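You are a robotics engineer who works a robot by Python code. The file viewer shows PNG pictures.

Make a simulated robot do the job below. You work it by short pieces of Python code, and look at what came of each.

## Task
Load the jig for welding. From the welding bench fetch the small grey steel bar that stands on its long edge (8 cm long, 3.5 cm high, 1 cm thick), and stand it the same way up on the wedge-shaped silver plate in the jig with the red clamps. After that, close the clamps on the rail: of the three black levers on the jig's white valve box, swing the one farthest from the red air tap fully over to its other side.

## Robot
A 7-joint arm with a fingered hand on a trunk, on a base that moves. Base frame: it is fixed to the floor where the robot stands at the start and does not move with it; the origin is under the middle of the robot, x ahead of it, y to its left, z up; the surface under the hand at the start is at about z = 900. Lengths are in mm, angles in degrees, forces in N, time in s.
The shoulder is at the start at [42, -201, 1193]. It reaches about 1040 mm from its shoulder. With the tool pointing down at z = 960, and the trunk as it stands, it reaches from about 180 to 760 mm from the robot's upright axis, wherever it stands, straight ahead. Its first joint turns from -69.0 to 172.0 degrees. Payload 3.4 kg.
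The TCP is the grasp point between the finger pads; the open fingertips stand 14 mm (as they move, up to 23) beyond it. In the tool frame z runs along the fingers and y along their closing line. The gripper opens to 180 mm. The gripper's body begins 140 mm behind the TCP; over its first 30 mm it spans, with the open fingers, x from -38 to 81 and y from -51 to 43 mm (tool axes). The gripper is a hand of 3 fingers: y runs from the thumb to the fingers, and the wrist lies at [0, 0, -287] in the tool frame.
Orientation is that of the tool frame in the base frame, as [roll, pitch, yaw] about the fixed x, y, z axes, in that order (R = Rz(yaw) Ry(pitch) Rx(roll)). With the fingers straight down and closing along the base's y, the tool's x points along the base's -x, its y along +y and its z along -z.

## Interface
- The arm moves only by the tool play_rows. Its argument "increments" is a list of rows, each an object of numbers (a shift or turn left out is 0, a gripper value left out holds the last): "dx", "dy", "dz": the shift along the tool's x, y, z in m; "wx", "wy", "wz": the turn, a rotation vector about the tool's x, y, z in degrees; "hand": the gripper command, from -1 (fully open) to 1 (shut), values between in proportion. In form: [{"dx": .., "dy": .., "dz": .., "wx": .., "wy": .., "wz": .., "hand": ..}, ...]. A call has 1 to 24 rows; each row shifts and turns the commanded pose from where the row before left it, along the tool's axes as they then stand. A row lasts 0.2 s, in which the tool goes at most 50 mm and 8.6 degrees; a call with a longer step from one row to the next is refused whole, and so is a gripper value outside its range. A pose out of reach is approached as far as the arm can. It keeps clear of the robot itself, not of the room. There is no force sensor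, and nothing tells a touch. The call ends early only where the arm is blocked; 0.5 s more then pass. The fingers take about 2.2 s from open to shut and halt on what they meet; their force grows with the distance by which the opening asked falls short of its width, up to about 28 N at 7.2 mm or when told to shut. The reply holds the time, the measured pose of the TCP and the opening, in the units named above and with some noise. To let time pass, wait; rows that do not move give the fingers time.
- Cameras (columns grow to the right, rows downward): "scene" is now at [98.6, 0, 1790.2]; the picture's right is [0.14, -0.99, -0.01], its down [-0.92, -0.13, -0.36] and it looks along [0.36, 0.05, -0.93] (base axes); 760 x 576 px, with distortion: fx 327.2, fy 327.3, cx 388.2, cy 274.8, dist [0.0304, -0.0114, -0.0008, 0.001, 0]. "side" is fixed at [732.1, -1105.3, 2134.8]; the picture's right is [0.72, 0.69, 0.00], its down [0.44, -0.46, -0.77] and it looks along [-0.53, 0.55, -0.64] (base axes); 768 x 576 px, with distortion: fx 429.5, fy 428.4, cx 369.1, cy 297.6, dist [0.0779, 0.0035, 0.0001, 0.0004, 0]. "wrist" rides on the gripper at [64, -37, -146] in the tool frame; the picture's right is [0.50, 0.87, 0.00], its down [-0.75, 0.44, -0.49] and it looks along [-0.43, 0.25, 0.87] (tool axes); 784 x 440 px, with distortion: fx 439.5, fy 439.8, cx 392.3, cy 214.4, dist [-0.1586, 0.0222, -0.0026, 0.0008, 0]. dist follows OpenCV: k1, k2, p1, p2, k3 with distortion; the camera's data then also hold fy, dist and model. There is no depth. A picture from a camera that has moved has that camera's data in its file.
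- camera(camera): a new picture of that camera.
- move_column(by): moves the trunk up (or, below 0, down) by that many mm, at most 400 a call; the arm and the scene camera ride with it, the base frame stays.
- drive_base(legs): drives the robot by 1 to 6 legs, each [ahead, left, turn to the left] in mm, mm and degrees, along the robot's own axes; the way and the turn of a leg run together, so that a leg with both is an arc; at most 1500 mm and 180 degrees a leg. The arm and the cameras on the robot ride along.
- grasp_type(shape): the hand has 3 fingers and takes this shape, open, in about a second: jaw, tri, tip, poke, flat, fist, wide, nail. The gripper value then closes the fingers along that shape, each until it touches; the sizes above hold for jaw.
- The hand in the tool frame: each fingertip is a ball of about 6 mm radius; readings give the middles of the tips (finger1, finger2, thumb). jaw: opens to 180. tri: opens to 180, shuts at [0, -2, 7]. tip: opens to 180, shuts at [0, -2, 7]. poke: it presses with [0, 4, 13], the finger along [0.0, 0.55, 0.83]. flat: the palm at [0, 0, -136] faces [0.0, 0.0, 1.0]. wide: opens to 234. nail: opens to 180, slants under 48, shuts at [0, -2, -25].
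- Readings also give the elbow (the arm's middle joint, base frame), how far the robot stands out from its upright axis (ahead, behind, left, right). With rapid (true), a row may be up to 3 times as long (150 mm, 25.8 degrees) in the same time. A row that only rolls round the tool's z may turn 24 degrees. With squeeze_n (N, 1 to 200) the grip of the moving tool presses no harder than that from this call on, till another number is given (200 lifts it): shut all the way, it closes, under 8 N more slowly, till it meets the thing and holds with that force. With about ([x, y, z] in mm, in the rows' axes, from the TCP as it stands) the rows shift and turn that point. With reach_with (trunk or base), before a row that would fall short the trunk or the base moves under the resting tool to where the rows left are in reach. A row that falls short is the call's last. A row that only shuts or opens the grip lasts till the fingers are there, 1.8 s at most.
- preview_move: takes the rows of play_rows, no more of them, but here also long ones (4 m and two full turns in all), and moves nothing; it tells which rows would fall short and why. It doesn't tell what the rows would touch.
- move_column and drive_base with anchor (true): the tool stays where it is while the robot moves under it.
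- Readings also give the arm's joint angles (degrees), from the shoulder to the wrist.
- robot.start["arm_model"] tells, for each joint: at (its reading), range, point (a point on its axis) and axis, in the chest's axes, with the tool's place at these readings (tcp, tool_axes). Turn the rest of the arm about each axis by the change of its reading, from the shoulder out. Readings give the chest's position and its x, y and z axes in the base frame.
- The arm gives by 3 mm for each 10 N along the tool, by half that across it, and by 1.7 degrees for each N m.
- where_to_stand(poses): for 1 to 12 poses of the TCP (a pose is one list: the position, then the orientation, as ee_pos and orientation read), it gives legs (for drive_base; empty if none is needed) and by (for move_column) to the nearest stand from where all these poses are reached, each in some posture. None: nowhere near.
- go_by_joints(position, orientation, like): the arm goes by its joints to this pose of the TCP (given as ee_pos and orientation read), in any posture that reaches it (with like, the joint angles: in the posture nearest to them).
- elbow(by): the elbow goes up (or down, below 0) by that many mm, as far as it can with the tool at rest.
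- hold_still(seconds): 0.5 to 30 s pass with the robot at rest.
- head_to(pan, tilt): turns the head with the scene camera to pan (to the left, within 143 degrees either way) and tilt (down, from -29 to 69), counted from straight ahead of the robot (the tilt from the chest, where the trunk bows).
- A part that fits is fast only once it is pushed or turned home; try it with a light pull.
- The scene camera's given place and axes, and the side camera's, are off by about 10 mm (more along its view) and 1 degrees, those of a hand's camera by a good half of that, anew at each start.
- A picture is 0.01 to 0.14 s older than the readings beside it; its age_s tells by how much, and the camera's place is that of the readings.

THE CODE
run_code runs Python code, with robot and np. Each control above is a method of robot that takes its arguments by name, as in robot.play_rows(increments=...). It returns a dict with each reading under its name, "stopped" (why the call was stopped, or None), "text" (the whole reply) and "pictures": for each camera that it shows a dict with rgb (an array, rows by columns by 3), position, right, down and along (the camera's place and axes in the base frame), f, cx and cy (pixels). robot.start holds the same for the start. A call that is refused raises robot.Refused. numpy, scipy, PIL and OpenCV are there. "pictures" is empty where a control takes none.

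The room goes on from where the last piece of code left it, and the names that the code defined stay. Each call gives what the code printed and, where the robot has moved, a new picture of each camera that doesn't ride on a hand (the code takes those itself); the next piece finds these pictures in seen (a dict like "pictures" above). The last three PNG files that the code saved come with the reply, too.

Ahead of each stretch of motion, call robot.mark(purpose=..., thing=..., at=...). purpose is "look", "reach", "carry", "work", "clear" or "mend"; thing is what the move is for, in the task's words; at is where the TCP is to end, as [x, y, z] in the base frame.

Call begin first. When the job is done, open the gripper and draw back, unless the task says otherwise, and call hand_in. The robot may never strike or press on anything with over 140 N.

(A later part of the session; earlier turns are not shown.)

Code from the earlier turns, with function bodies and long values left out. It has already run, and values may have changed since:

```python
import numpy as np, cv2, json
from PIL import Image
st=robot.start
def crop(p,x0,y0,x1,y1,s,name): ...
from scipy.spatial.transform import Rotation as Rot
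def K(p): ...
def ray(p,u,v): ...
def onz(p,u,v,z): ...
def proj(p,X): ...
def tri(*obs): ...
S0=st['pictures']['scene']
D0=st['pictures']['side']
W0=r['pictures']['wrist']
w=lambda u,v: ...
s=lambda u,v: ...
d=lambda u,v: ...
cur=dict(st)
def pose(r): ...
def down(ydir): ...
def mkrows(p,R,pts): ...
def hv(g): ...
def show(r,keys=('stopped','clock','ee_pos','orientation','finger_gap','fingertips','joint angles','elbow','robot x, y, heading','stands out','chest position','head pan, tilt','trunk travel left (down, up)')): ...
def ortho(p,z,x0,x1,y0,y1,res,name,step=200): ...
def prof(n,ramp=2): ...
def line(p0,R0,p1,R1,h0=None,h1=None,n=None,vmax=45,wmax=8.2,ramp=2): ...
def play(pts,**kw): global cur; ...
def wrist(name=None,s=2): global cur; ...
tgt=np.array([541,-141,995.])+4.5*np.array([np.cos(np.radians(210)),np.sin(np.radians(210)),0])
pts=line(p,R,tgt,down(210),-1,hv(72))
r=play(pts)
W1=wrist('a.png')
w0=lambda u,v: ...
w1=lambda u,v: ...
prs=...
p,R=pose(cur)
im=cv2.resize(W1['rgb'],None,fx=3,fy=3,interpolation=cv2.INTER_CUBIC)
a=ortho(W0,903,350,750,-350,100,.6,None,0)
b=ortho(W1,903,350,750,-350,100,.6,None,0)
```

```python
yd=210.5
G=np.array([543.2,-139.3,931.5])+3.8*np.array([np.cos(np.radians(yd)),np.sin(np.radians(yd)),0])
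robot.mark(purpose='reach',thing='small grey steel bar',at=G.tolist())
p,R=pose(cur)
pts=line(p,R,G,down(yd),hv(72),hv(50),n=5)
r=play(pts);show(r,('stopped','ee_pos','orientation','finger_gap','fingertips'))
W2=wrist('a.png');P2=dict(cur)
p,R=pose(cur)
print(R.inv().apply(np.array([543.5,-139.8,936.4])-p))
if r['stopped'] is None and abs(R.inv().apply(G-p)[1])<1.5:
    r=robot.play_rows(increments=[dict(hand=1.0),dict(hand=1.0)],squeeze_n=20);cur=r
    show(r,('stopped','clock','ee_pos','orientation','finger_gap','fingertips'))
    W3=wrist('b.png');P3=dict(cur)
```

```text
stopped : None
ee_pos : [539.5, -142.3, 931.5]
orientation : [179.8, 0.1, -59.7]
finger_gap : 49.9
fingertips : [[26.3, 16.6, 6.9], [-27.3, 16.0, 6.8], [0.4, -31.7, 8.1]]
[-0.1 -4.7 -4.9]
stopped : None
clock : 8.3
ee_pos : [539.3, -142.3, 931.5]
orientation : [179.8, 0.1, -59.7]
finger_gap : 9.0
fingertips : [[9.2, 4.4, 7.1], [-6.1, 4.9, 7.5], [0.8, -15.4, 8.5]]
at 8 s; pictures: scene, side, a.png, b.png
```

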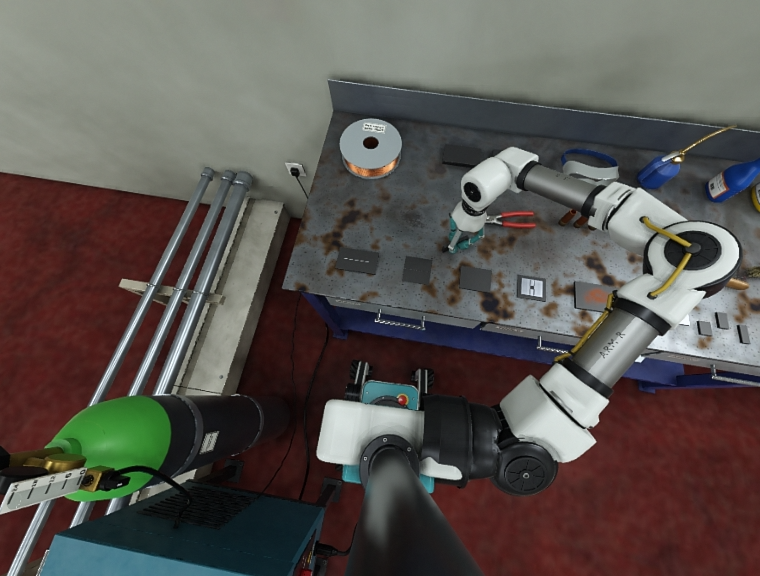

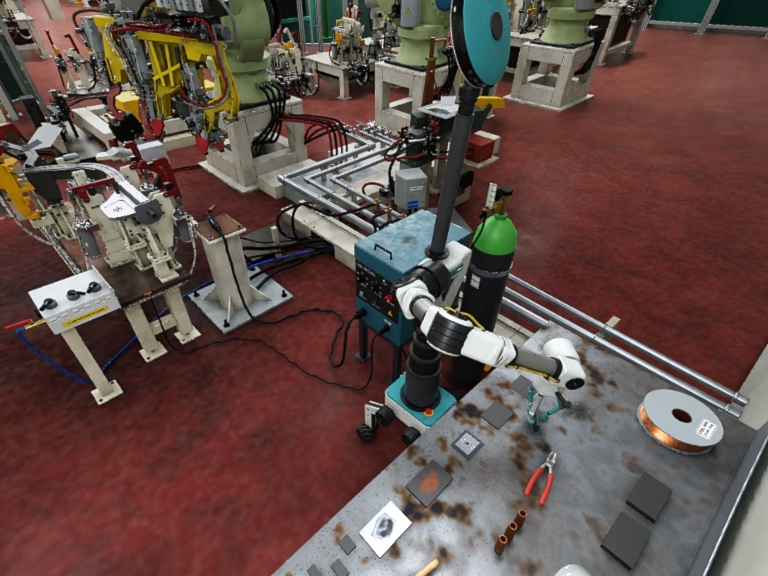

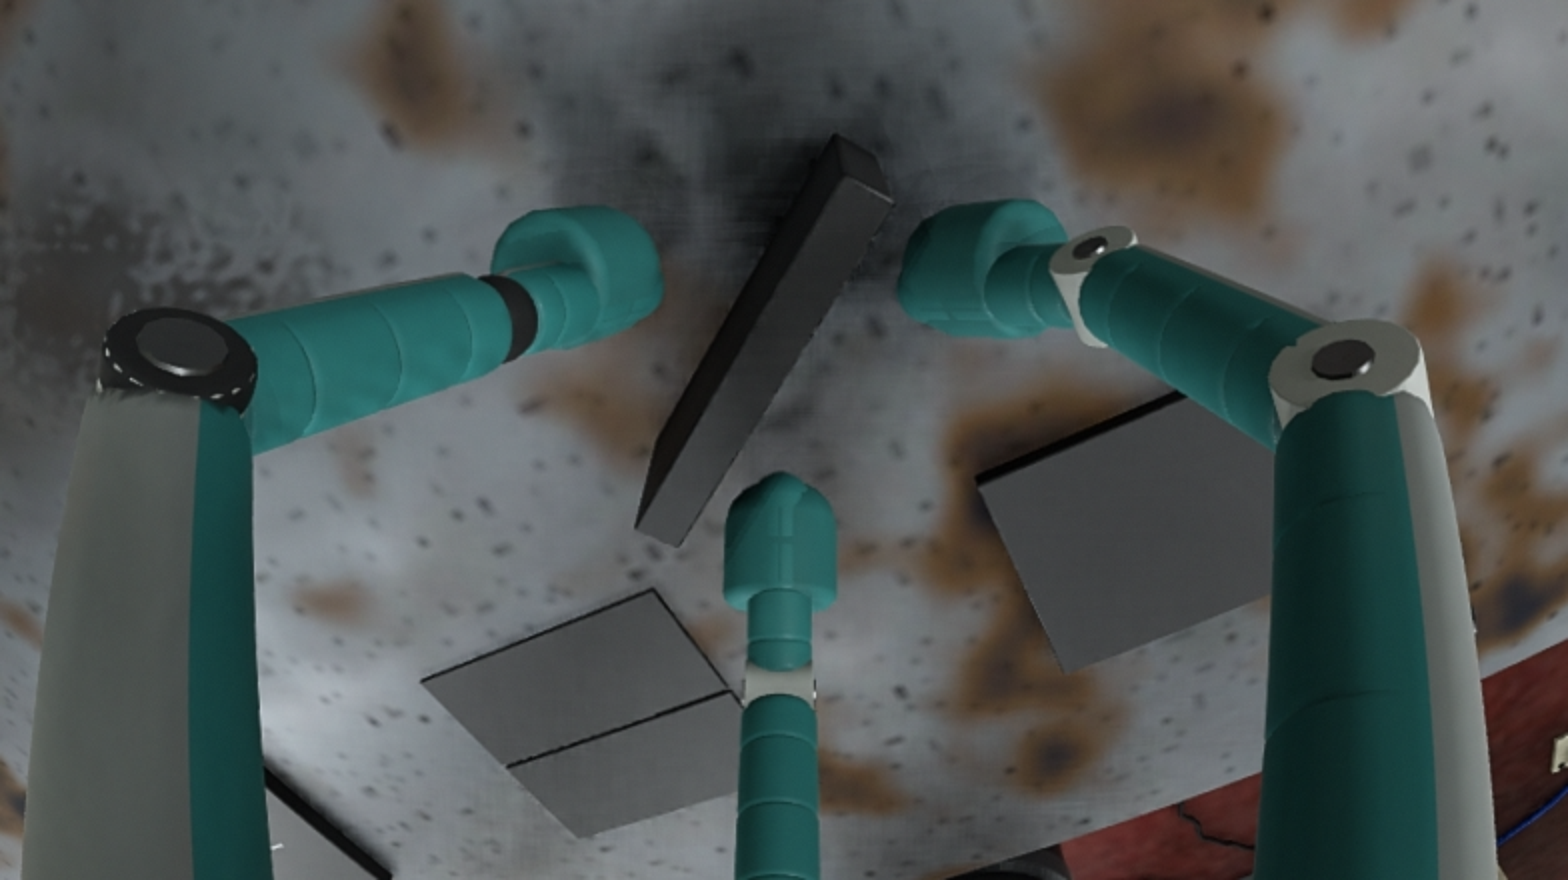

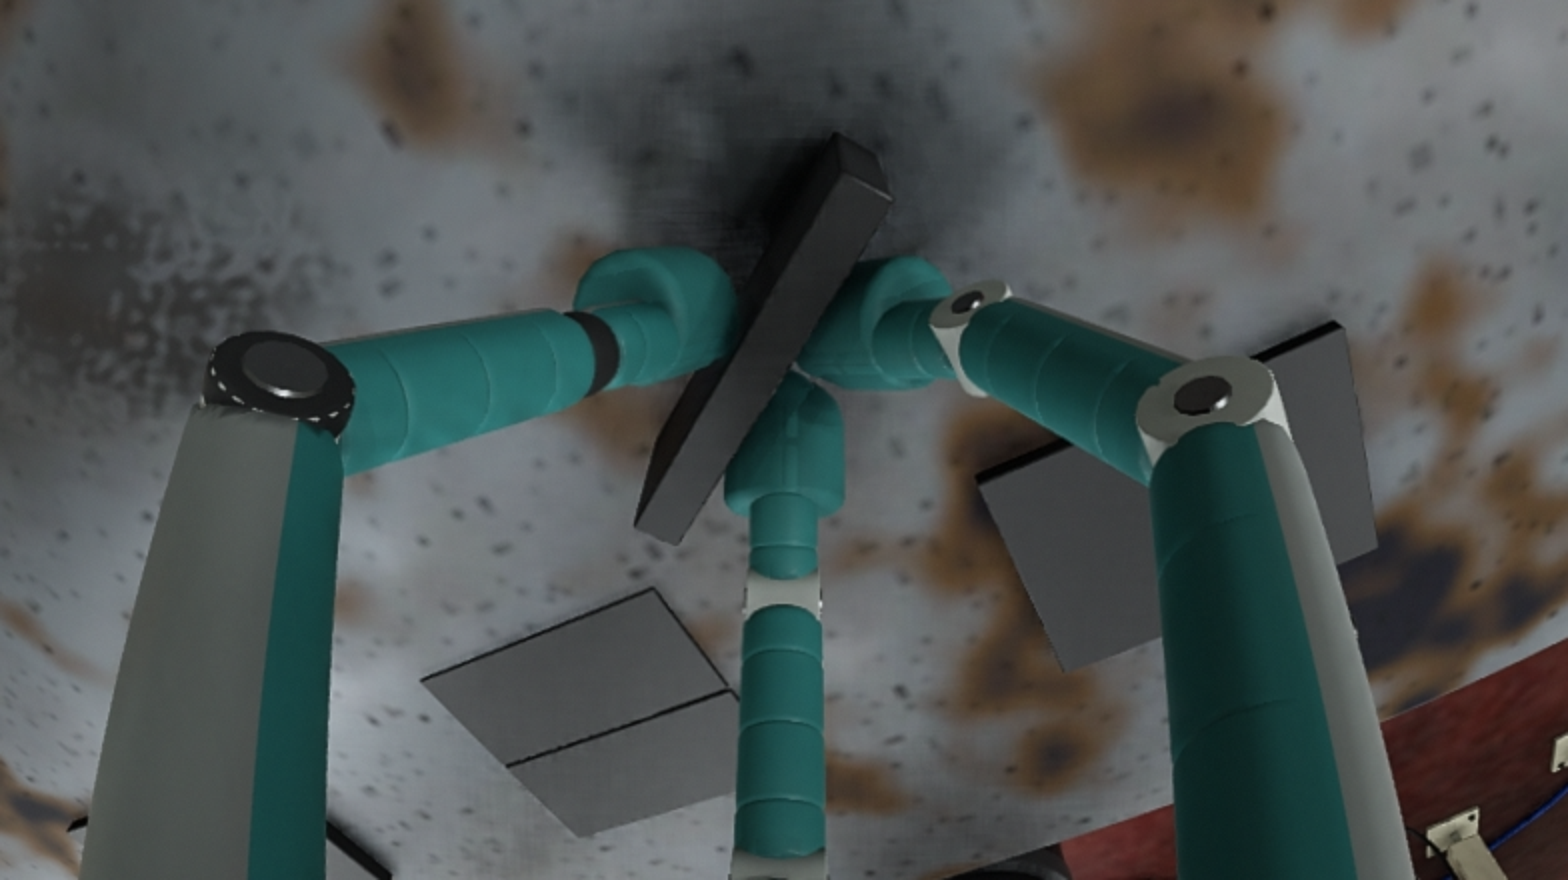

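```python
p,R=pose(cur)
grasp_h=p[2]-901.4;print('TCP over the bar foot',grasp_h)
C=np.array([450,-230,1130.])
def bez(ctrl,t):
    c=np.array(ctrl,float)
    while len(c)>1: c=c[:-1]*(1-t)+c[1:]*t
    return c[0]
def curve(ctrl,R0,R1,n,ramp=2,h0=None,h1=None,rs=(0,1),hs=(0,1)):
    ts=np.linspace(0,1,400);P=np.array([bez(ctrl,t) for t in ts]);s_=np.r_[0,np.cumsum(np.linalg.norm(np.diff(P,axis=0),axis=1))];s_/=s_[-1]
    rv=(R0.inv()*R1).as_rotvec();out=[]
    for f in prof(n,ramp):
        a=np.clip((f-rs[0])/(rs[1]-rs[0]),0,1);b=np.clip((f-hs[0])/(hs[1]-hs[0]),0,1)
        out.append((bez(ctrl,np.interp(f,s_,ts)),R0*Rot.from_rotvec(rv*a),None if h1 is None else h0+(h1-h0)*b))
    return out
pts=curve([p,p+[0,0,150],C],R,down(210),11,ramp=3)
t=robot.preview_move(increments=mkrows(p,R,pts))['text'];print(t)
if 'every row' in t:
    robot.mark(purpose='carry',thing='small grey steel bar',at=C.tolist())
    r=play(pts);show(r)
    W4=wrist('a.png');P4=dict(cur)
```

```text
TCP over the bar foot 30.100000000000023
every row is in reach
fingertips at the last pose, as now bent (base frame): [[450.0, -238.0, 1123.0], [442.0, -225.0, 1122.0], [463.0, -219.0, 1122.0]]
stopped : None
clock : 11.0
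ee_pos : [450.1, -228.2, 1129.3]
orientation : [179.9, 0.1, -59.7]
finger_gap : 10.4
fingertips : [[4.7, 3.6, 5.8], [-1.9, 4.8, 6.7], [-0.2, -11.5, 6.2]]
joint angles : [-28.8, 129.5, 48.9, 103.9, -56.9, 90.1, 10.4]
elbow : [204.7, -481.6, 1399.2]
robot x, y, heading : [-2.1, -0.1, 0.0]
stands out : [540.0, 260.0, 242.0, 575.0]
chest position : [26.0, -5.6, 1192.6]
head pan, tilt : [8.0, 68.8]
trunk travel left (down, up) : [-300.0, 242.0]
at 11 s; pictures: scene, side, a.png
```

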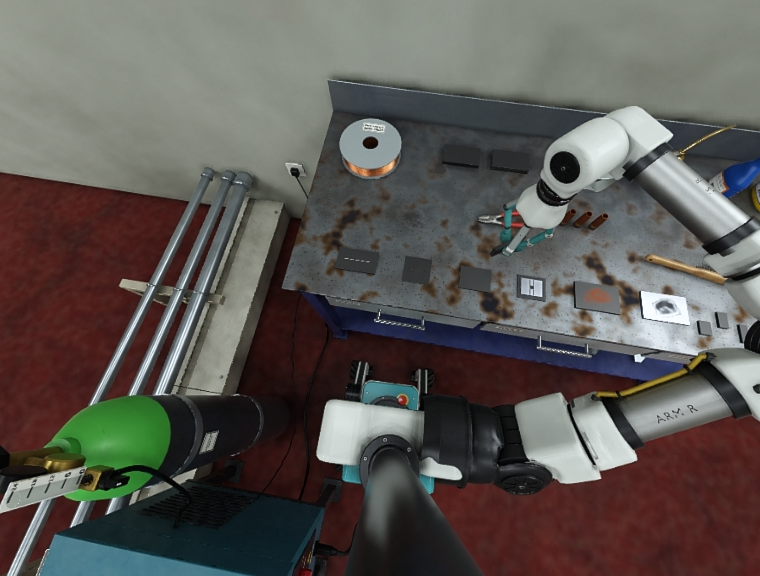

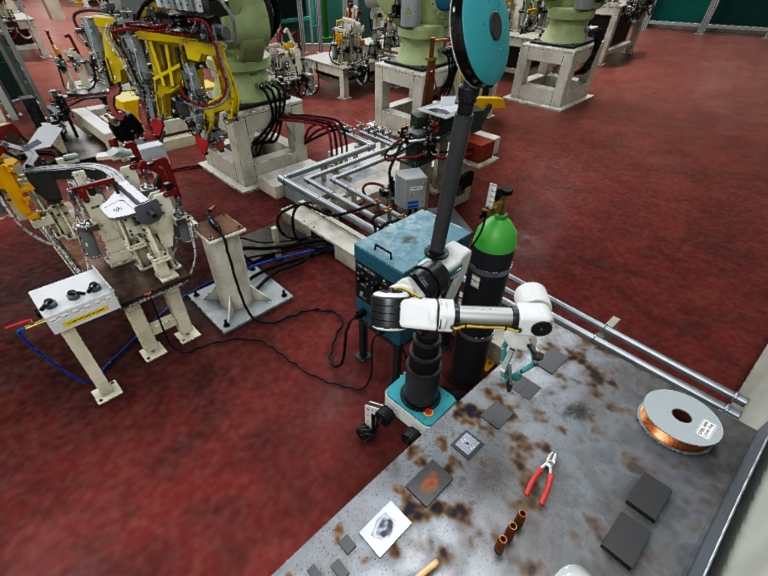

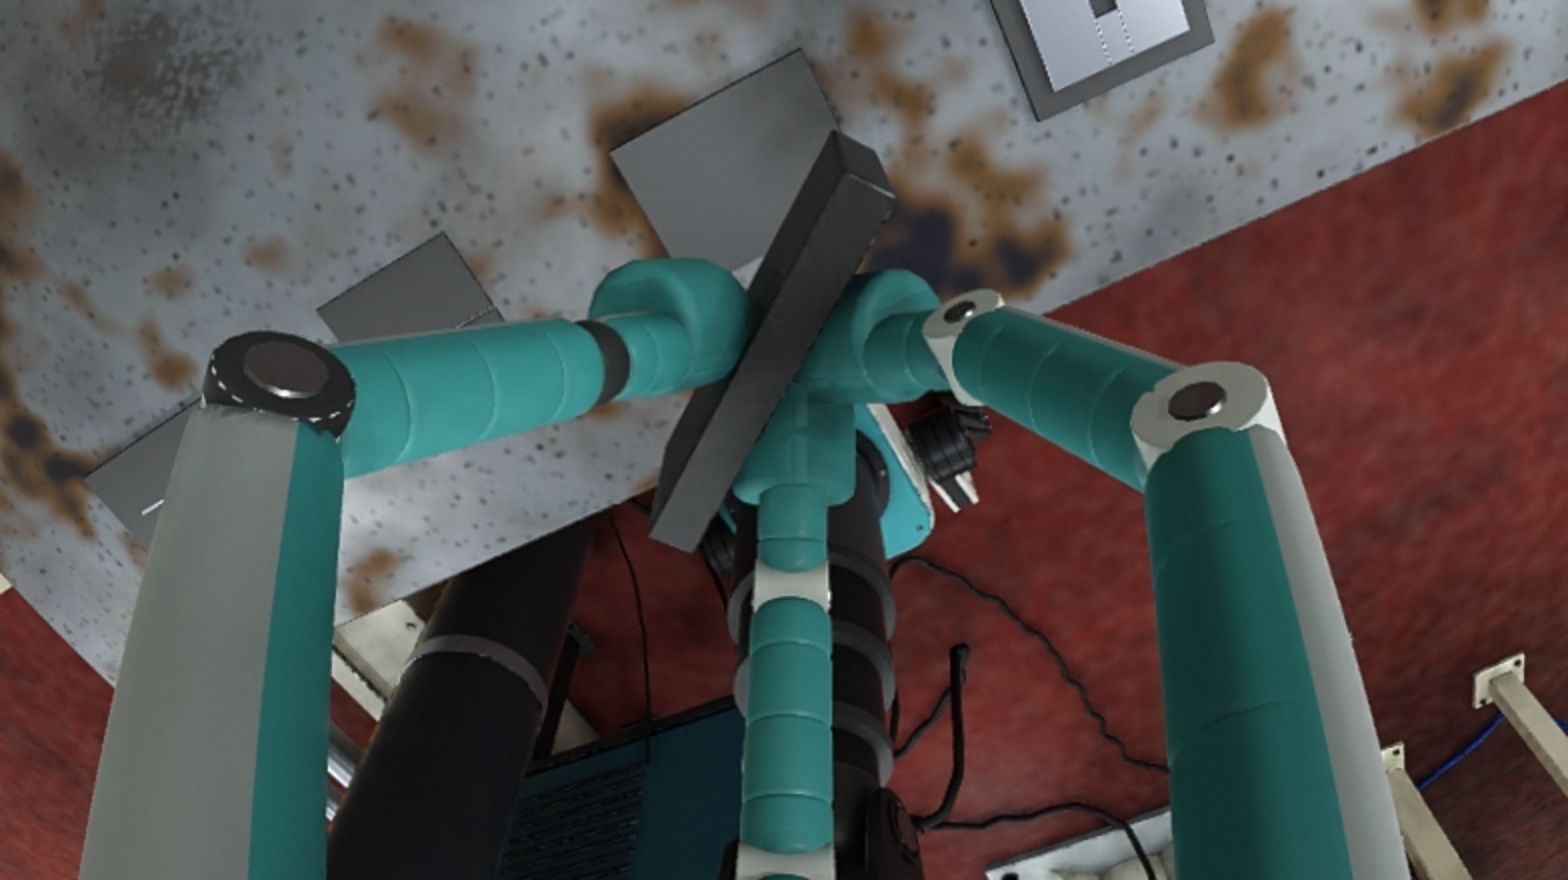

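```python
for poses in ([[-1830,-480,960,180,0,120]],[[-1560,-790,720,180,0,120]],[[-1830,-480,960,180,0,120],[-1560,-790,720,180,0,120]]):
    try:
        r=robot.where_to_stand(poses=poses);print(r['text'])
    except Exception as e: print(e)
```

```text
legs: [[-1200.0, -225.0, 0.0], [0.0, 0.0, -15.0]]
by: 100.0
legs: [[-1050.0, -450.0, 0.0]]
by: 0.0
legs: [[-1200.0, -225.0, 0.0], [0.0, 0.0, -15.0]]
by: 100.0
at 11 s; pictures: scene, side
```

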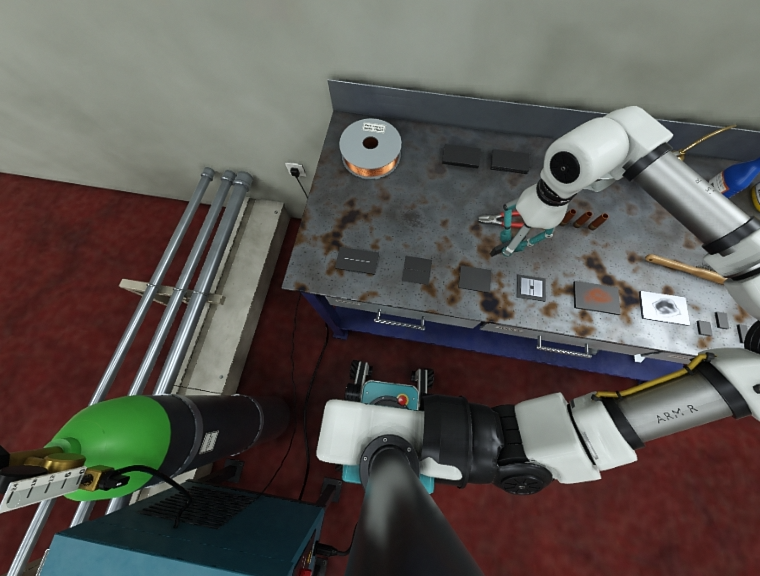

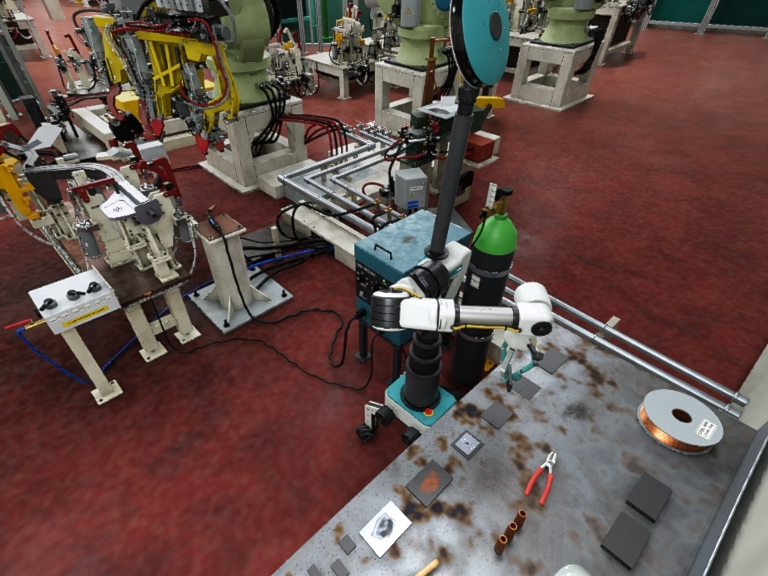

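```python
def leg_to(base,goal):
    x,y,h=base;th=np.radians((goal[2]-h+180)%360-180);c,s_=np.cos(np.radians(h)),np.sin(np.radians(h))
    dd=np.array([[c,s_],[-s_,c]])@(np.array(goal[:2])-[x,y])
    V=np.eye(2) if abs(th)<1e-6 else np.array([[np.sin(th),-(1-np.cos(th))],[1-np.cos(th),np.sin(th)]])/th
    a=np.linalg.solve(V,dd);return [float(a[0]),float(a[1]),float(np.degrees(th))]
robot.mark(purpose='carry',thing='small grey steel bar',at=[-1300,-500,1130])
r=robot.drive_base(legs=[[-100,-450,-45]]);cur=r;show(r,('stopped','clock','ee_pos','finger_gap','robot x, y, heading'))
b=r['robot x, y, heading']
if r['stopped'] is None and np.hypot(b[0]+260,b[1]+368)<60:
    L=leg_to(b,(-820,-650,-175));print(L)
    r=robot.drive_base(legs=[L]);cur=r;show(r)
    r=robot.head_to(pan=0,tilt=50);cur=r;show(r,('stopped','head pan, tilt'))
```

```text
stopped : None
clock : 14.4
ee_pos : [-102.6, -840.3, 1130.6]
finger_gap : 10.4
robot x, y, heading : [-253.7, -358.5, -45.4]
[586.3600117790802, -538.4889303434109, -129.6]
stopped : None
clock : 20.5
ee_pos : [-1282.4, -406.7, 1130.1]
orientation : [-179.9, 0.2, 120.8]
finger_gap : 10.3
fingertips : [[4.7, 3.6, 5.8], [-1.8, 4.3, 6.1], [-0.2, -11.5, 6.2]]
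joint angles : [-28.6, 129.6, 48.9, 104.1, -56.8, 89.9, 11.1]
elbow : [-1040.3, -147.1, 1404.9]
robot x, y, heading : [-830.1, -623.9, -178.8]
stands out : [539.0, 288.0, 259.0, 576.0]
chest position : [-853.1, -619.2, 1193.9]
head pan, tilt : [8.0, 68.8]
trunk travel left (down, up) : [-300.0, 242.0]
stopped : None
head pan, tilt : [-0.1, 50.0]
at 22 s; pictures: scene, side
```

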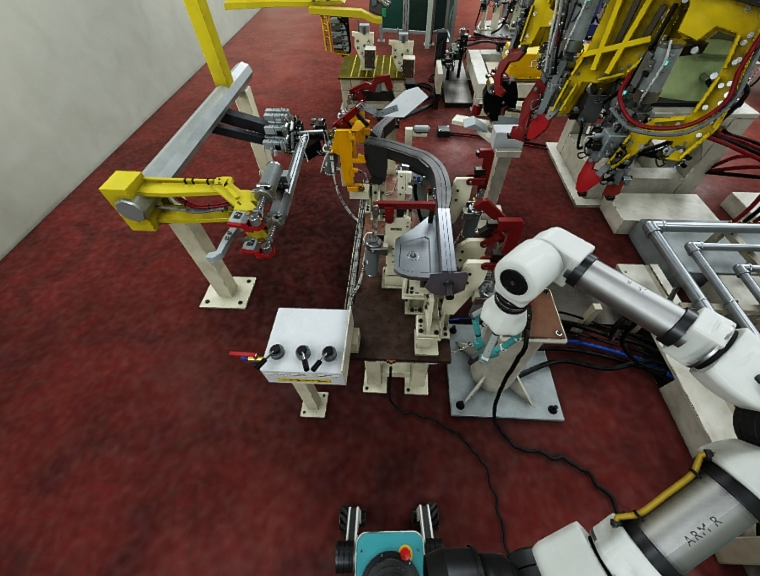

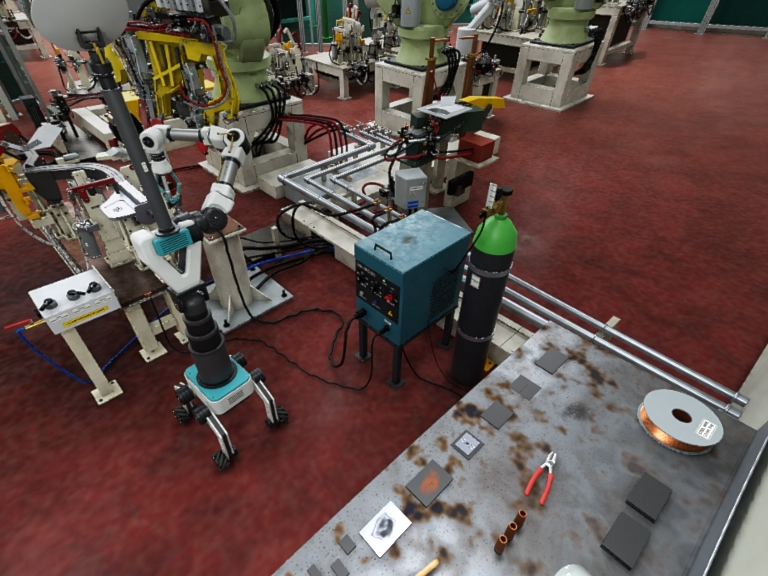

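```python
def avgcam(c,n=6):
    ps=[robot.camera(camera=c)['pictures'][c] for i in range(n)]
    q=dict(ps[-1]);q['rgb']=np.mean([x['rgb'] for x in ps],0).round().astype(np.uint8)
    for k in('position','right','down','along'): q[k]=np.mean([x[k] for x in ps],0)
    return q
S1=avgcam('scene');print({a:b for a,b in S1.items() if a!='rgb'})
crop(S1,360,170,540,340,6,'a.png')
crop(S1,220,295,370,400,8,'b.png')
crop(D0,60,130,200,270,8,'c.png')
```

```text
{'position': array([-954.4, -619.1, 1814.9]), 'right': array([-0.,  1., -0.]), 'down': array([ 0.8,  0. , -0.6]), 'along': array([-0.6, -0. , -0.8]), 'f': 327.2, 'cx': 388.2, 'cy': 274.8, 'fy': 327.3, 'dist': array([ 0., -0., -0.,  0.,  0.]), 'model': 'radial', 'age_s': 0.089}
at 22 s; pictures: a.png, b.png, c.png
```

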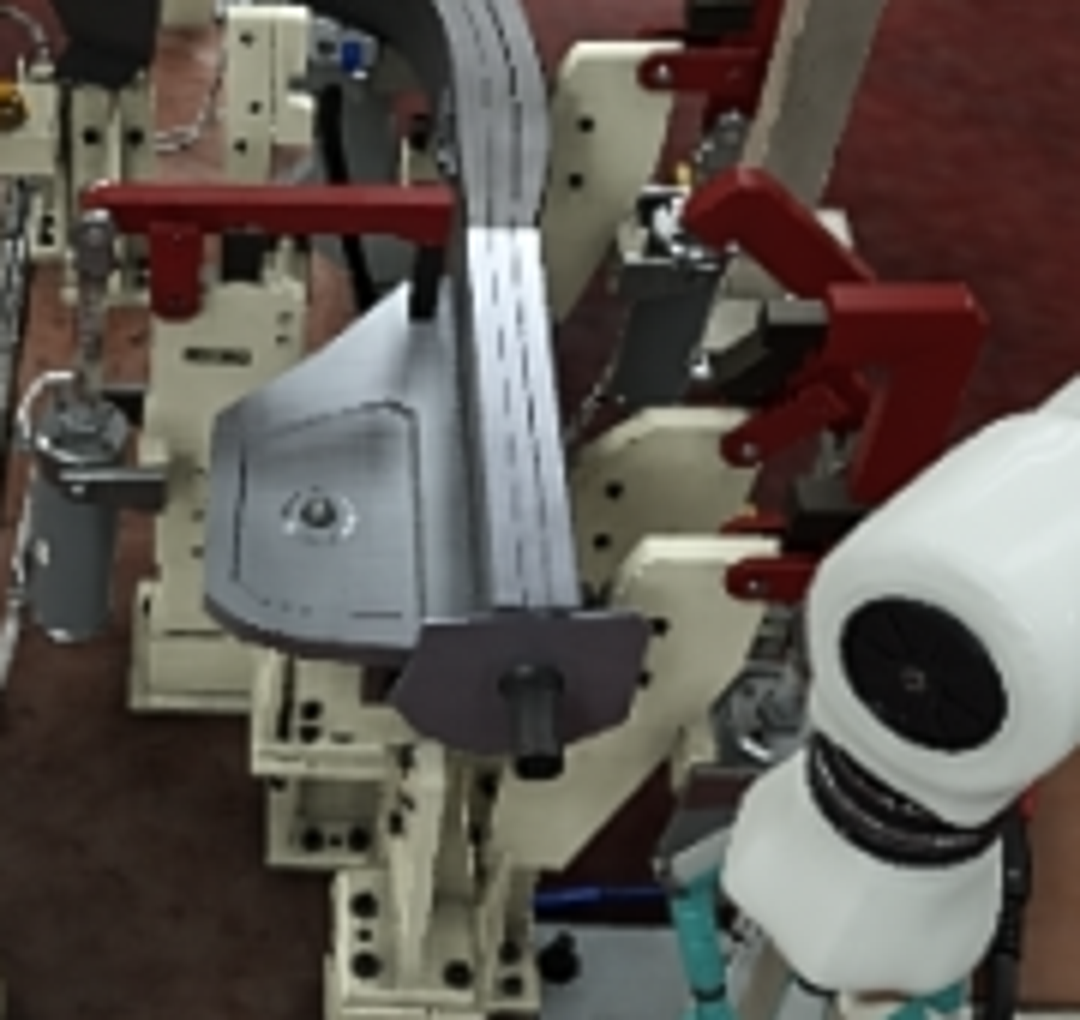

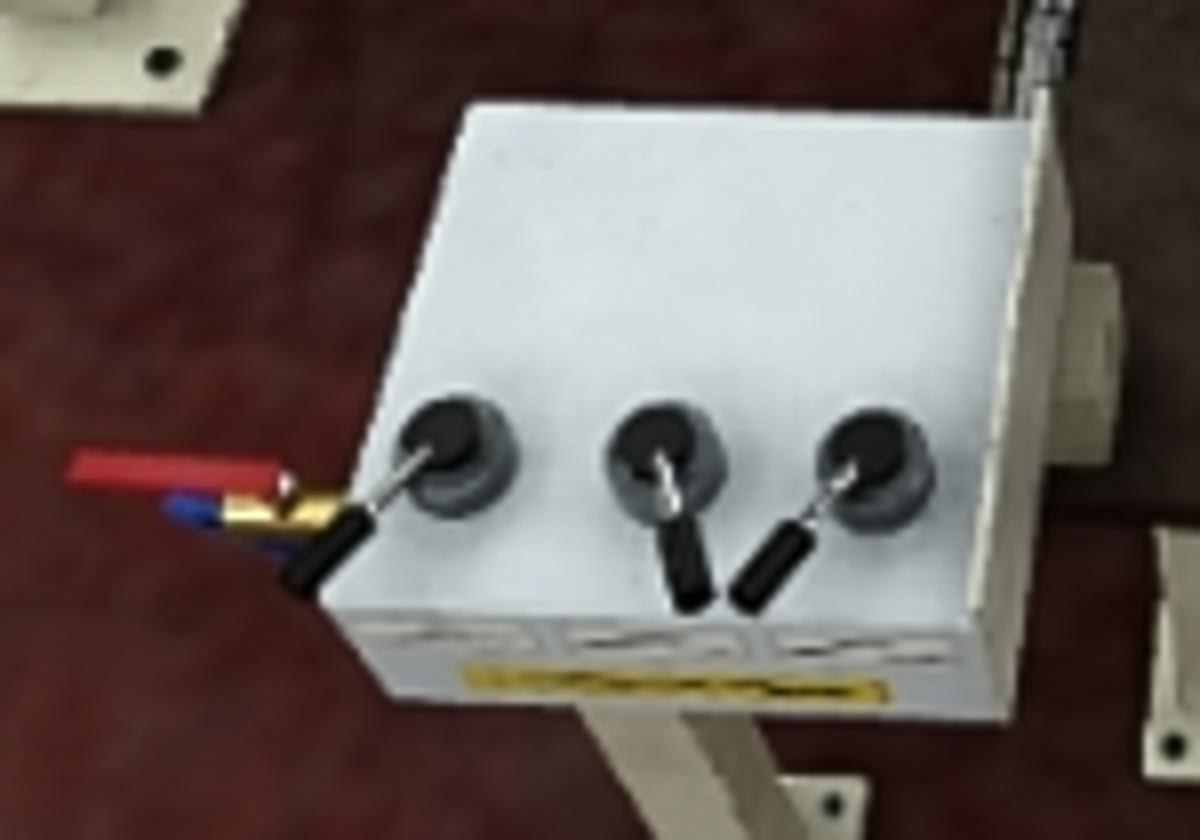

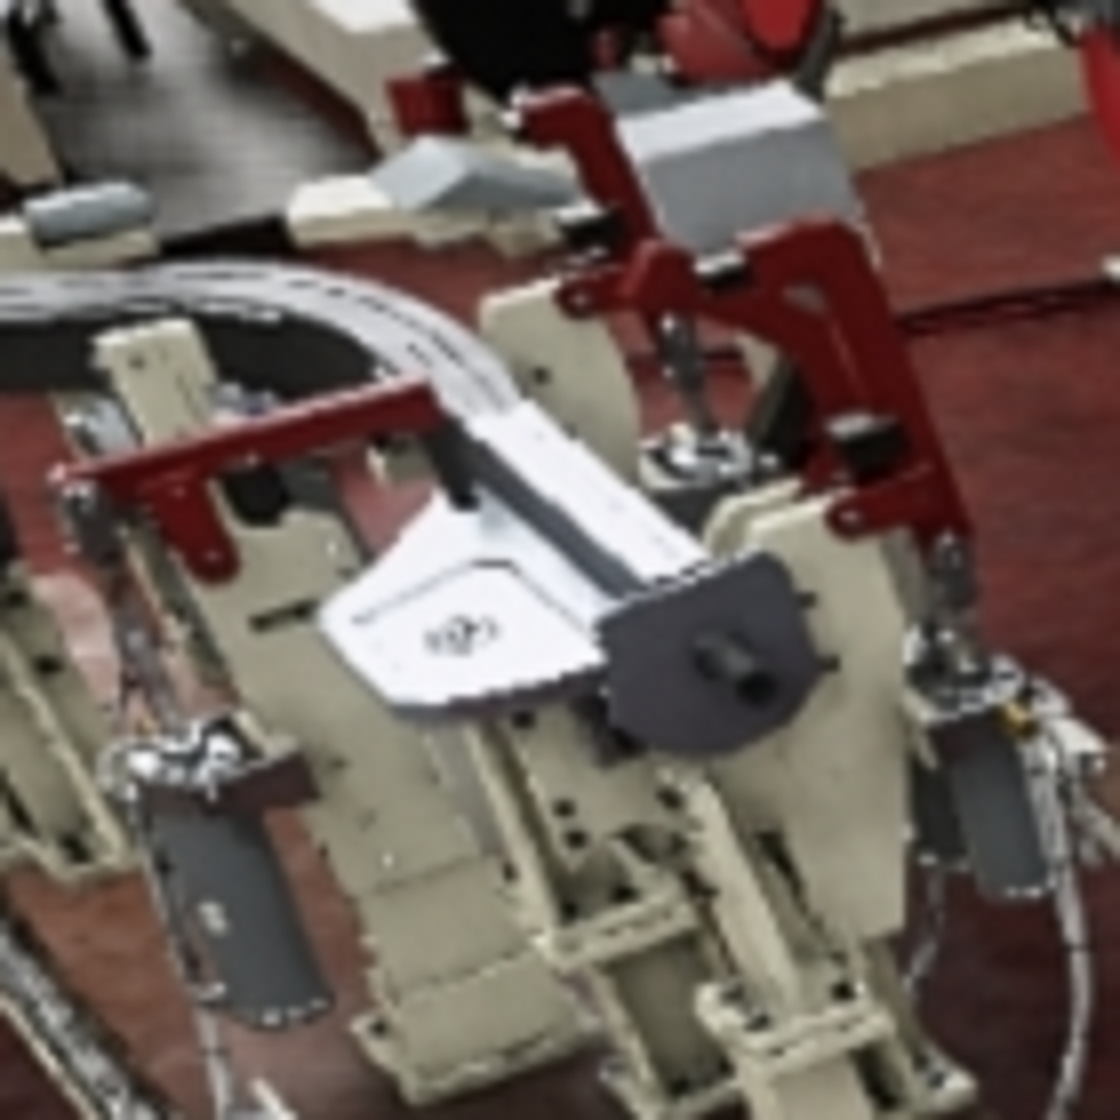

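```python
s=lambda u,v:(S1,360+u/6-.5,170+v/6-.5)
sb=lambda u,v:(S1,220+u/8-.5,295+v/8-.5)
d=lambda u,v:(D0,60+u/8-.5,130+v/8-.5)
db=lambda u,v:(D0,u/4-.5,100+v/4-.5)
print('pin',tri(s(318,515),d(462,635)))
print('plate left corner',tri(s(214,412),d(320,608)))
print('plate far',tri(s(405,285),d(440,492)))
print('rail seam',tri(s(535,229),d(527,402)))
print('endplate tube',tri(s(540,765),d(756,690)))
print('endplate top r',tri(s(645,615),d(772,555)))
print('red closed clamp',tri(s(450,187),d(428,375)))
print('red open clamp top',tri(s(968,288),d(835,222)))
print('box back left',tri(sb(470,103),db(115,768)))
print('box front right',tri(sb(975,615),db(457,770)))
print('lever3 hub',tri(sb(865,445),db(374,740)))
print('lever2 hub',tri(sb(655,438),db(288,772)))
print('lever1 hub',tri(sb(440,430),db(194,805)))
print('floor foot',onz(S1,300.5,416.5,0),onz(D0,395/4-.5,100+1220/4-.5,0))
print('floor foot',onz(S1,326,417.5,0),onz(D0,493/4-.5,100+1170/4-.5,0))
print('ped plate',onz(S1,450,416,0),onz(D0,895/4-.5,100+935/4-.5,0))
print('jig foot',onz(S1,363,392,0),onz(D0,590/4-.5,100+1050/4-.5,0))
ortho(S1,0,-2400,-600,-1500,300,2,'a.png');
```

```text
pin (array([-1718.6,  -533.5,   991.8]), [21.3, 21.3])
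plate left corner (array([-1773.8,  -592.7,  1015.3]), [23.1, 23.1])
plate far (array([-1886.5,  -472.9,  1016.6]), [25.4, 25.4])
rail seam (array([-1899.7,  -395.6,  1051.9]), [25.9, 25.9])
endplate tube (array([-1573.2,  -416.6,   957.9]), [20.8, 20.8])
endplate top r (array([-1631.8,  -360.3,  1014.4]), [23.1, 23.1])
red closed clamp (array([-1871.6,  -454.9,  1101.3]), [26.0, 26.0])
red open clamp top (array([-1713.6,  -218.7,  1176.6]), [23.7, 23.7])
box back left (array([-1652.5, -1046.2,   763.5]), [15.2, 15.2])
box front right (array([-1412.4,  -774.2,   731.8]), [21.3, 21.3])
lever3 hub (array([-1468.1,  -826. ,   780.4]), [17.3, 17.3])
lever2 hub (array([-1469. ,  -917.3,   783.1]), [15.9, 15.9])
lever1 hub (array([-1469.7, -1010. ,   787.9]), [14.4, 14.4])
floor foot [-1487.6 -1101.5     0. ] [-1505.3 -1058.1     0. ]
floor foot [-1484.2  -965.9     0. ] [-1495.4  -928.1     0. ]
ped plate [-1502.4  -310.9     0. ] [-1510.   -251.4     0. ]
jig foot [-1621.1  -779.4     0. ] [-1627.   -726.2     0. ]
at 22 s; pictures: a.png
```

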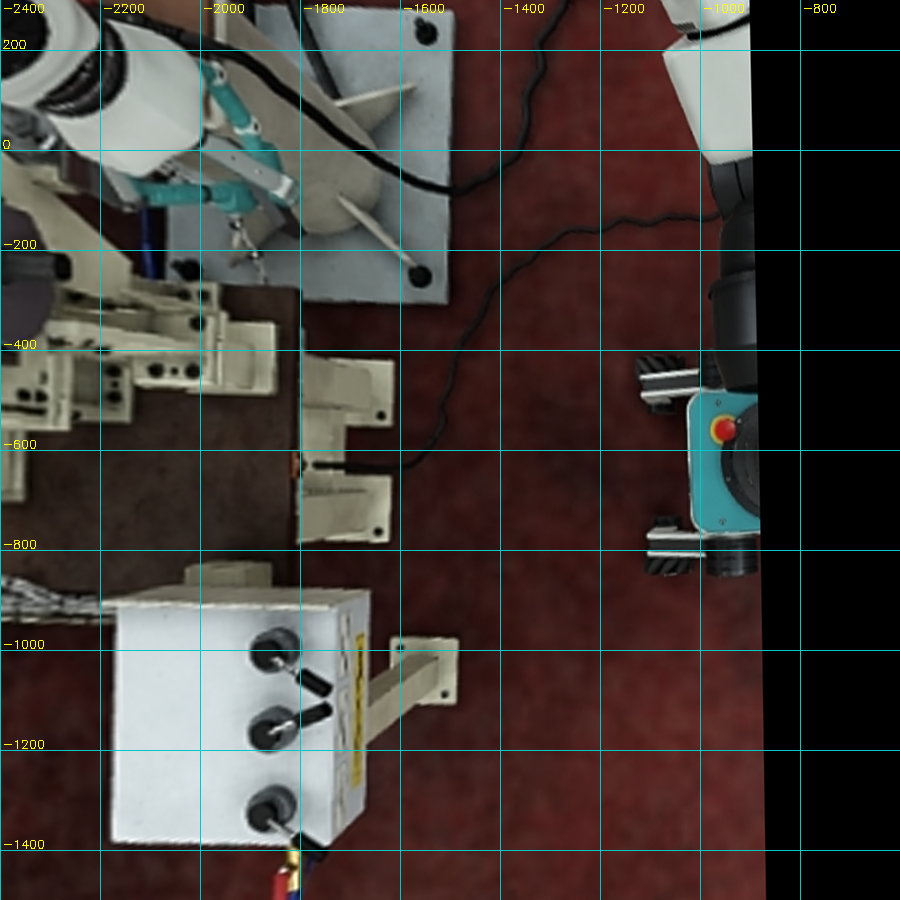

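```python
def rel(stand,P,Q):
    b=cur['robot x, y, heading']
    Rz=Rot.from_euler('z',b[2]-stand[2],degrees=True)
    return Rz.apply(np.array(P,float)-[stand[0],stand[1],0])+[b[0],b[1],0],Rz*Q
p,R=pose(cur)
for stand in [(-1110,-760,180),(-1090,-800,180),(-1120,-700,-165),(-1080,-720,-165)]:
  for yl in (30,90,150,210,-30,-90):
    seq=[([-1700,-560,1120],down(30)),([-1700,-560,1030],down(30)),([-1700,-560,1120],down(30)),([-1500,-750,1080],down((30+yl)/2)),([-1420,-865,880],down(yl)),([-1420,-865,780],down(yl)),([-1410,-835,780],down(yl+30)),([-1420,-800,780],down(yl+65))]
    pts=[(*rel(stand,P,Q),None) for P,Q in seq]
    try: t=robot.preview_move(increments=mkrows(p,R,pts))['text'].split('\n')[0]
    except Exception as e: t=str(e)
    print(stand,yl,t[:170])
```

```text
(-1110, -760, 180) 30 would fall short: row 4, 5, 6, 7, 8 (row 4: joint 2 at its end (1 is at the shoulder); short by 42.0 mm and 0.0 degrees; another posture of the arm reaches the last pose;
(-1110, -760, 180) 90 would fall short: row 4, 5, 6, 7, 8 (row 4: joint 2 at its end (1 is at the shoulder); short by 42.0 mm and 5.0 degrees; another posture of the arm reaches the last pose;
(-1110, -760, 180) 150 would fall short: row 4, 5, 6, 7, 8 (row 4: joint 2 at its end (1 is at the shoulder); short by 40.0 mm and 9.0 degrees; another posture of the arm reaches the last pose;
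(-1110, -760, 180) 210 would fall short: row 4, 5, 6, 7, 8 (row 4: joint 2 at its end (1 is at the shoulder); short by 38.0 mm and 12.0 degrees; another posture of the arm reaches the last pose
(-1110, -760, 180) -30 would fall short: row 4, 5, 6, 7, 8 (row 4: joint 2 at its end (1 is at the shoulder); short by 42.0 mm and 4.0 degrees; another posture of the arm reaches the last pose;
(-1110, -760, 180) -90 would fall short: row 4, 5, 6, 7, 8 (row 4: joint 2 at its end (1 is at the shoulder); short by 40.0 mm and 9.0 degrees; another posture of the arm reaches the last pose;
(-1090, -800, 180) 30 would fall short: row 5, 6, 7, 8 (row 5: joint 2 at its end (1 is at the shoulder); short by 194.0 mm and 0.0 degrees; another posture of the arm reaches the last pose; w
(-1090, -800, 180) 90 would fall short: row 5, 6, 7, 8 (row 5: joint 2 at its end (1 is at the shoulder); short by 194.0 mm and 24.0 degrees; another posture of the arm reaches the last pose; 
(-1090, -800, 180) 150 would fall short: row 5, 6, 7, 8 (row 5: joint 2 at its end (1 is at the shoulder); short by 199.0 mm and 49.0 degrees; another posture of the arm reaches the last pose; 
(-1090, -800, 180) 210 would fall short: row 5, 6, 7, 8 (row 5: joint 1, 2 at its end (1 is at the shoulder); short by 201.0 mm and 73.0 degrees; another posture of the arm reaches the last pos
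(-1090, -800, 180) -30 would fall short: row 5, 6, 7, 8 (row 5: joint 2 at its end (1 is at the shoulder); short by 194.0 mm and 24.0 degrees; another posture of the arm reaches the last pose; 
(-1090, -800, 180) -90 would fall short: row 5, 6, 7, 8 (row 5: joint 2 at its end (1 is at the shoulder); short by 199.0 mm and 48.0 degrees; another posture of the arm reaches the last pose; 
(-1120, -700, -165) 30 would fall short: row 5, 6, 7, 8 (row 5: joint 1, 2 at its end (1 is at the shoulder); short by 207.0 mm and 0.0 degrees; another posture of the arm reaches the last pose
(-1120, -700, -165) 90 would fall short: row 5, 6, 7, 8 (row 5: joint 1, 2 at its end (1 is at the shoulder); short by 207.0 mm and 25.0 degrees; another posture of the arm reaches the last pos
(-1120, -700, -165) 150 would fall short: row 5, 6, 7, 8 (row 5: joint 1, 2 at its end (1 is at the shoulder); short by 198.0 mm and 49.0 degrees; another posture of the arm reaches the last pos
(-1120, -700, -165) 210 would fall short: row 5, 6, 7, 8 (row 5: joint 2 at its end (1 is at the shoulder); short by 206.0 mm and 76.0 degrees; another posture of the arm reaches the last pose; 
(-1120, -700, -165) -30 would fall short: row 5, 6, 7, 8 (row 5: joint 1, 2 at its end (1 is at the shoulder); short by 207.0 mm and 25.0 degrees; another posture of the arm reaches the last pos
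(-1120, -700, -165) -90 would fall short: row 5, 6, 7, 8 (row 5: joint 1, 2 at its end (1 is at the shoulder); short by 198.0 mm and 49.0 degrees; another posture of the arm reaches the last pos
(-1080, -720, -165) 30 would fall short: row 5, 6, 7, 8 (row 5: joint 1, 2 at its end (1 is at the shoulder); short by 146.0 mm and 0.0 degrees; another posture of the arm reaches the last pose
(-1080, -720, -165) 90 would fall short: row 5, 6, 7, 8 (row 5: joint 1, 2 at its end (1 is at the shoulder); short by 146.0 mm and 18.0 degrees; another posture of the arm reaches the last pos
(-1080, -720, -165) 150 would fall short: row 5, 6, 7, 8 (row 5: joint 1, 2 at its end (1 is at the shoulder); short by 148.0 mm and 36.0 degrees; another posture of the arm reaches the last pos
(-1080, -720, -165) 210 would fall short: row 5, 6, 7, 8 (row 5: joint 1, 2 at its end (1 is at the shoulder); short by 152.0 mm and 56.0 degrees; another posture of the arm reaches the last pos
(-1080, -720, -165) -30 would fall short: row 5, 6, 7, 8 (row 5: joint 1, 2 at its end (1 is at the shoulder); short by 146.0 mm and 18.0 degrees; another posture of the arm reaches the last pos
(-1080, -720, -165) -90 would fall short: row 5, 6, 7, 8 (row 5: joint 1, 2 at its end (1 is at the shoulder); short by 148.0 mm and 36.0 degrees; another posture of the arm reaches the last pos
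at 22 s; pictures: scene, side
```

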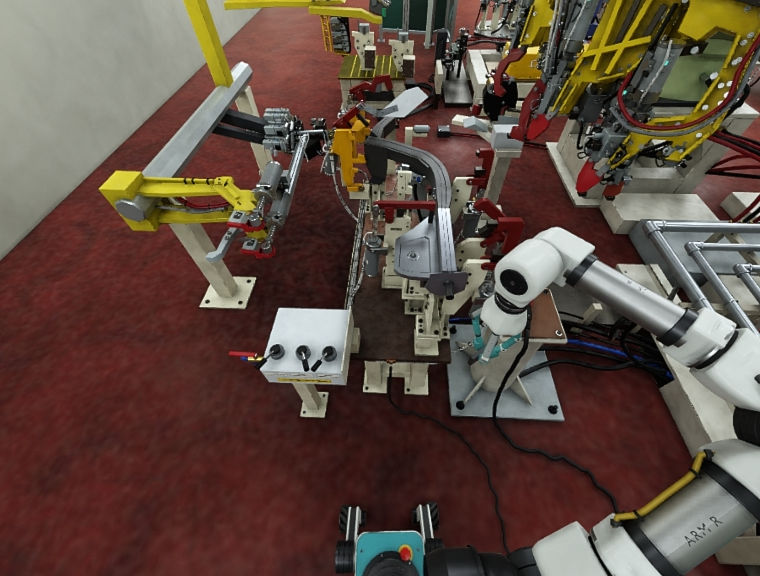

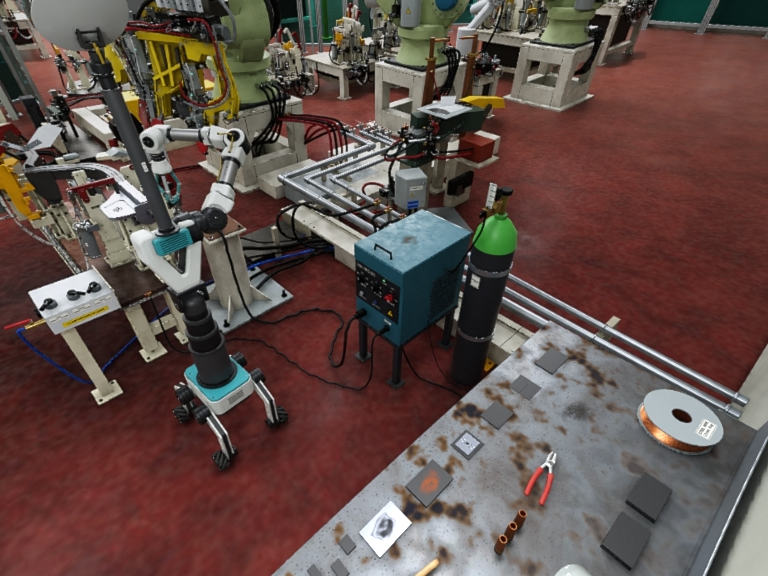

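```python
from scipy.optimize import least_squares
am=st['arm_model'];q0=np.array(am['at']);lo,hi=np.array(am['range']).T
AP=np.array(am['point']);AX=np.array(am['axis']);AX/=np.linalg.norm(AX,axis=1)[:,None]
T0=np.array(am['tcp']);TR0=Rot.from_matrix(np.array(am['tool_axes']).T).as_matrix()
def fk(q):
    Rm=np.eye(3);t=np.zeros(3);pts=[]
    for i in range(7):
        pts.append(Rm@AP[i]+t)
        Ri=cv2.Rodrigues(AX[i]*np.radians(q[i]-q0[i]))[0]
        t=t+Rm@(AP[i]-Ri@AP[i]);Rm=Rm@Ri
    return Rm@T0+t,Rm@TR0,np.array(pts)
CA=np.array(cur['chest axes']).T;CP=np.array(cur['chest position'])
a,b,c=fk(np.array(cur['joint angles']));print(CA@a+CP,cur['ee_pos'],Rot.from_matrix(CA@b).as_euler('xyz',True),CA@c[3]+CP,cur['elbow'])
CA0=np.array(st['chest axes']).T;CP0=np.array(st['chest position'])-[-2.1,-.1,0]
def ik(stand,dz,P,Q,qi,wreg=.002):
    Rz=Rot.from_euler('z',stand[2],degrees=True).as_matrix();A=Rz@CA0;o=Rz@CP0+[stand[0],stand[1],dz]
    Pc=A.T@(np.array(P,float)-o);Qc=A.T@Q.as_matrix()
    def f(q):
        a,b,_=fk(q);m=np.minimum(q-lo,hi-q)
        return np.r_[a-Pc,Rot.from_matrix(Qc.T@b).as_rotvec()*300,wreg*(q-qi),0.02*np.maximum(0,20-m)]
    s_=least_squares(f,np.clip(qi,lo+1,hi-1),bounds=(lo,hi),max_nfev=60);q=s_.x
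    return q,np.linalg.norm(f(q)[:6]),np.minimum(q-lo,hi-q).min(),(A@fk(q)[2].T).T+o
qc=np.array(cur['joint angles'])
for stand in [(-1110,-760,180),(-1090,-850,180),(-1130,-900,180),(-1100,-720,-160),(-1130,-680,-150),(-1100,-700,-140),(-1150,-650,-135)]:
    o=[]
    for z in (1030,1120):
        q,e,m,_=ik(stand,0,[-1700,-560,z],down(30+stand[2]-180),qc);o.append((round(e),round(m)))
    for dz in (0,-150,-300):
        q,e,m,_=ik(stand,dz,[-1410,-865,780],down(60),qc);o.append((dz,round(e),round(m)))
    print(stand,o,q)
```

```text
[-1278.7  -410.7  1132.6] [-1281.9, -405.9, 1129.6] [-179.9   -0.2  120.8] [-1039.   -145.5  1402.7] [-1038.5, -147.9, 1402.1]
(-1110, -760, 180) [(0, 7), (0, 6), (0, 148, 0), (-150, 106, 0), (-300, 96, 0)] [-52.5 147.   83.5 123.4 -58.6  72.8  27.2]
(-1090, -850, 180) [(0, 12), (0, 11), (0, 83, 0), (-150, 39, 0), (-300, 30, 0)] [-53.3 147.   83.9 121.2 -60.1  82.6  25.7]
(-1130, -900, 180) [(0, 20), (0, 18), (0, 55, 0), (-150, 9, 0), (-300, 0, 1)] [-46.4 145.9  80.2 127.6 -56.1  81.5  28.1]
(-1100, -720, -160) [(0, 28), (0, 21), (0, 93, 0), (-150, 49, 0), (-300, 41, 0)] [-55.2 147.   84.3 118.5 -61.5  82.7  43.6]
(-1130, -680, -150) [(0, 20), (0, 19), (0, 86, 0), (-150, 42, 0), (-300, 33, 0)] [-54.6 147.   84.2 119.2 -61.2  83.2  54.2]
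(-1100, -700, -140) [(0, 3), (0, 20), (0, 23, 0), (-150, 0, 3), (-300, 0, 7)] [-46.9 139.6  74.8 121.6 -59.4  84.9  55.7]
(-1150, -650, -135) [(0, 24), (0, 21), (0, 51, 0), (-150, 5, 0), (-300, 0, 1)] [-47.4 146.4  76.3 119.9 -58.1  82.6  65.2]
at 22 s; pictures: none, as the robot has not moved
```

```python
p,R=pose(cur)
for stand in [(-1100,-950,180),(-1080,-1000,180),(-1060,-950,180),(-1100,-900,-170),(-1070,-900,-170),(-1080,-850,-160),(-1060,-880,-160),(-1080,-800,-150),(-1080,-850,-150)]:
    o=[]
    for z in (1030,1120):
        q,e,m,_=ik(stand,0,[-1700,-560,z],down(30+stand[2]-180),qc);o.append((round(e),round(m)))
    for dz in (0,-150,-280):
        q,e,m,_=ik(stand,dz,[-1410,-865,780],down(60),qc);o.append((dz,round(e),round(m)))
    seq=[([-1700,-560,1120],down(30)),([-1700,-560,1030],down(30)),([-1700,-560,1120],down(30)),([-1500,-750,1120],down(50)),([-1420,-865,1130],down(60)),([-1420,-865,1030],down(60)),([-1410,-835,1030],down(90)),([-1420,-800,1030],down(125))]
    pts=[(*rel(stand,P,Q),None) for P,Q in seq]
    t=robot.preview_move(increments=mkrows(p,R,pts))['text'].split('\n')[0]
    print(stand,o,q,t[:130])
```

```text
(-1100, -950, 180) [(0, 18), (0, 17), (0, 18, 0), (-150, 0, 5), (-280, 0, 10)] [-46.9 137.   74.6 128.6 -60.5  82.8  19.8] every row is in reach
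(-1080, -1000, 180) [(0, 17), (0, 15), (0, 0, 3), (-150, 0, 11), (-280, 0, 16)] [-43.9 128.6  69.3 128.  -62.   85.5  10.7] every row is in reach
(-1060, -950, 180) [(0, 13), (0, 11), (0, 15, 0), (-150, 0, 5), (-280, 0, 9)] [-47.3 137.8  71.8 122.7 -61.6  83.1  14.2] every row is in reach
(-1100, -900, -170) [(0, 29), (0, 21), (0, 18, 0), (-150, 0, 5), (-280, 0, 11)] [-46.6 136.2  75.3 130.4 -60.1  82.9  31. ] every row is in reach
(-1070, -900, -170) [(0, 25), (0, 21), (0, 11, 0), (-150, 0, 6), (-280, 0, 11)] [-46.8 135.8  72.9 126.4 -61.3  83.5  26.2] every row is in reach
(-1080, -850, -160) [(0, 21), (0, 19), (0, 9, 0), (-150, 0, 7), (-280, 0, 13)] [-46.5 134.5  73.7 128.6 -61.   83.8  37.6] every row is in reach
(-1060, -880, -160) [(0, 21), (0, 19), (0, 0, 2), (-150, 0, 10), (-280, 0, 15)] [-42.9 128.7  68.7 128.9 -61.5  84.9  31.3] every row is in reach
(-1080, -800, -150) [(0, 15), (0, 19), (0, 2, 0), (-150, 0, 9), (-280, 0, 14)] [-46.3 132.7  73.1 128.7 -61.3  84.6  46. ] every row is in reach
(-1080, -850, -150) [(0, 4), (0, 20), (0, 0, 3), (-150, 0, 4), (-280, 0, 10)] [-34.6 125.2  61.9 134.2 -59.1  83.1  40.2] every row is in reach
at 22 s; pictures: scene, side
```

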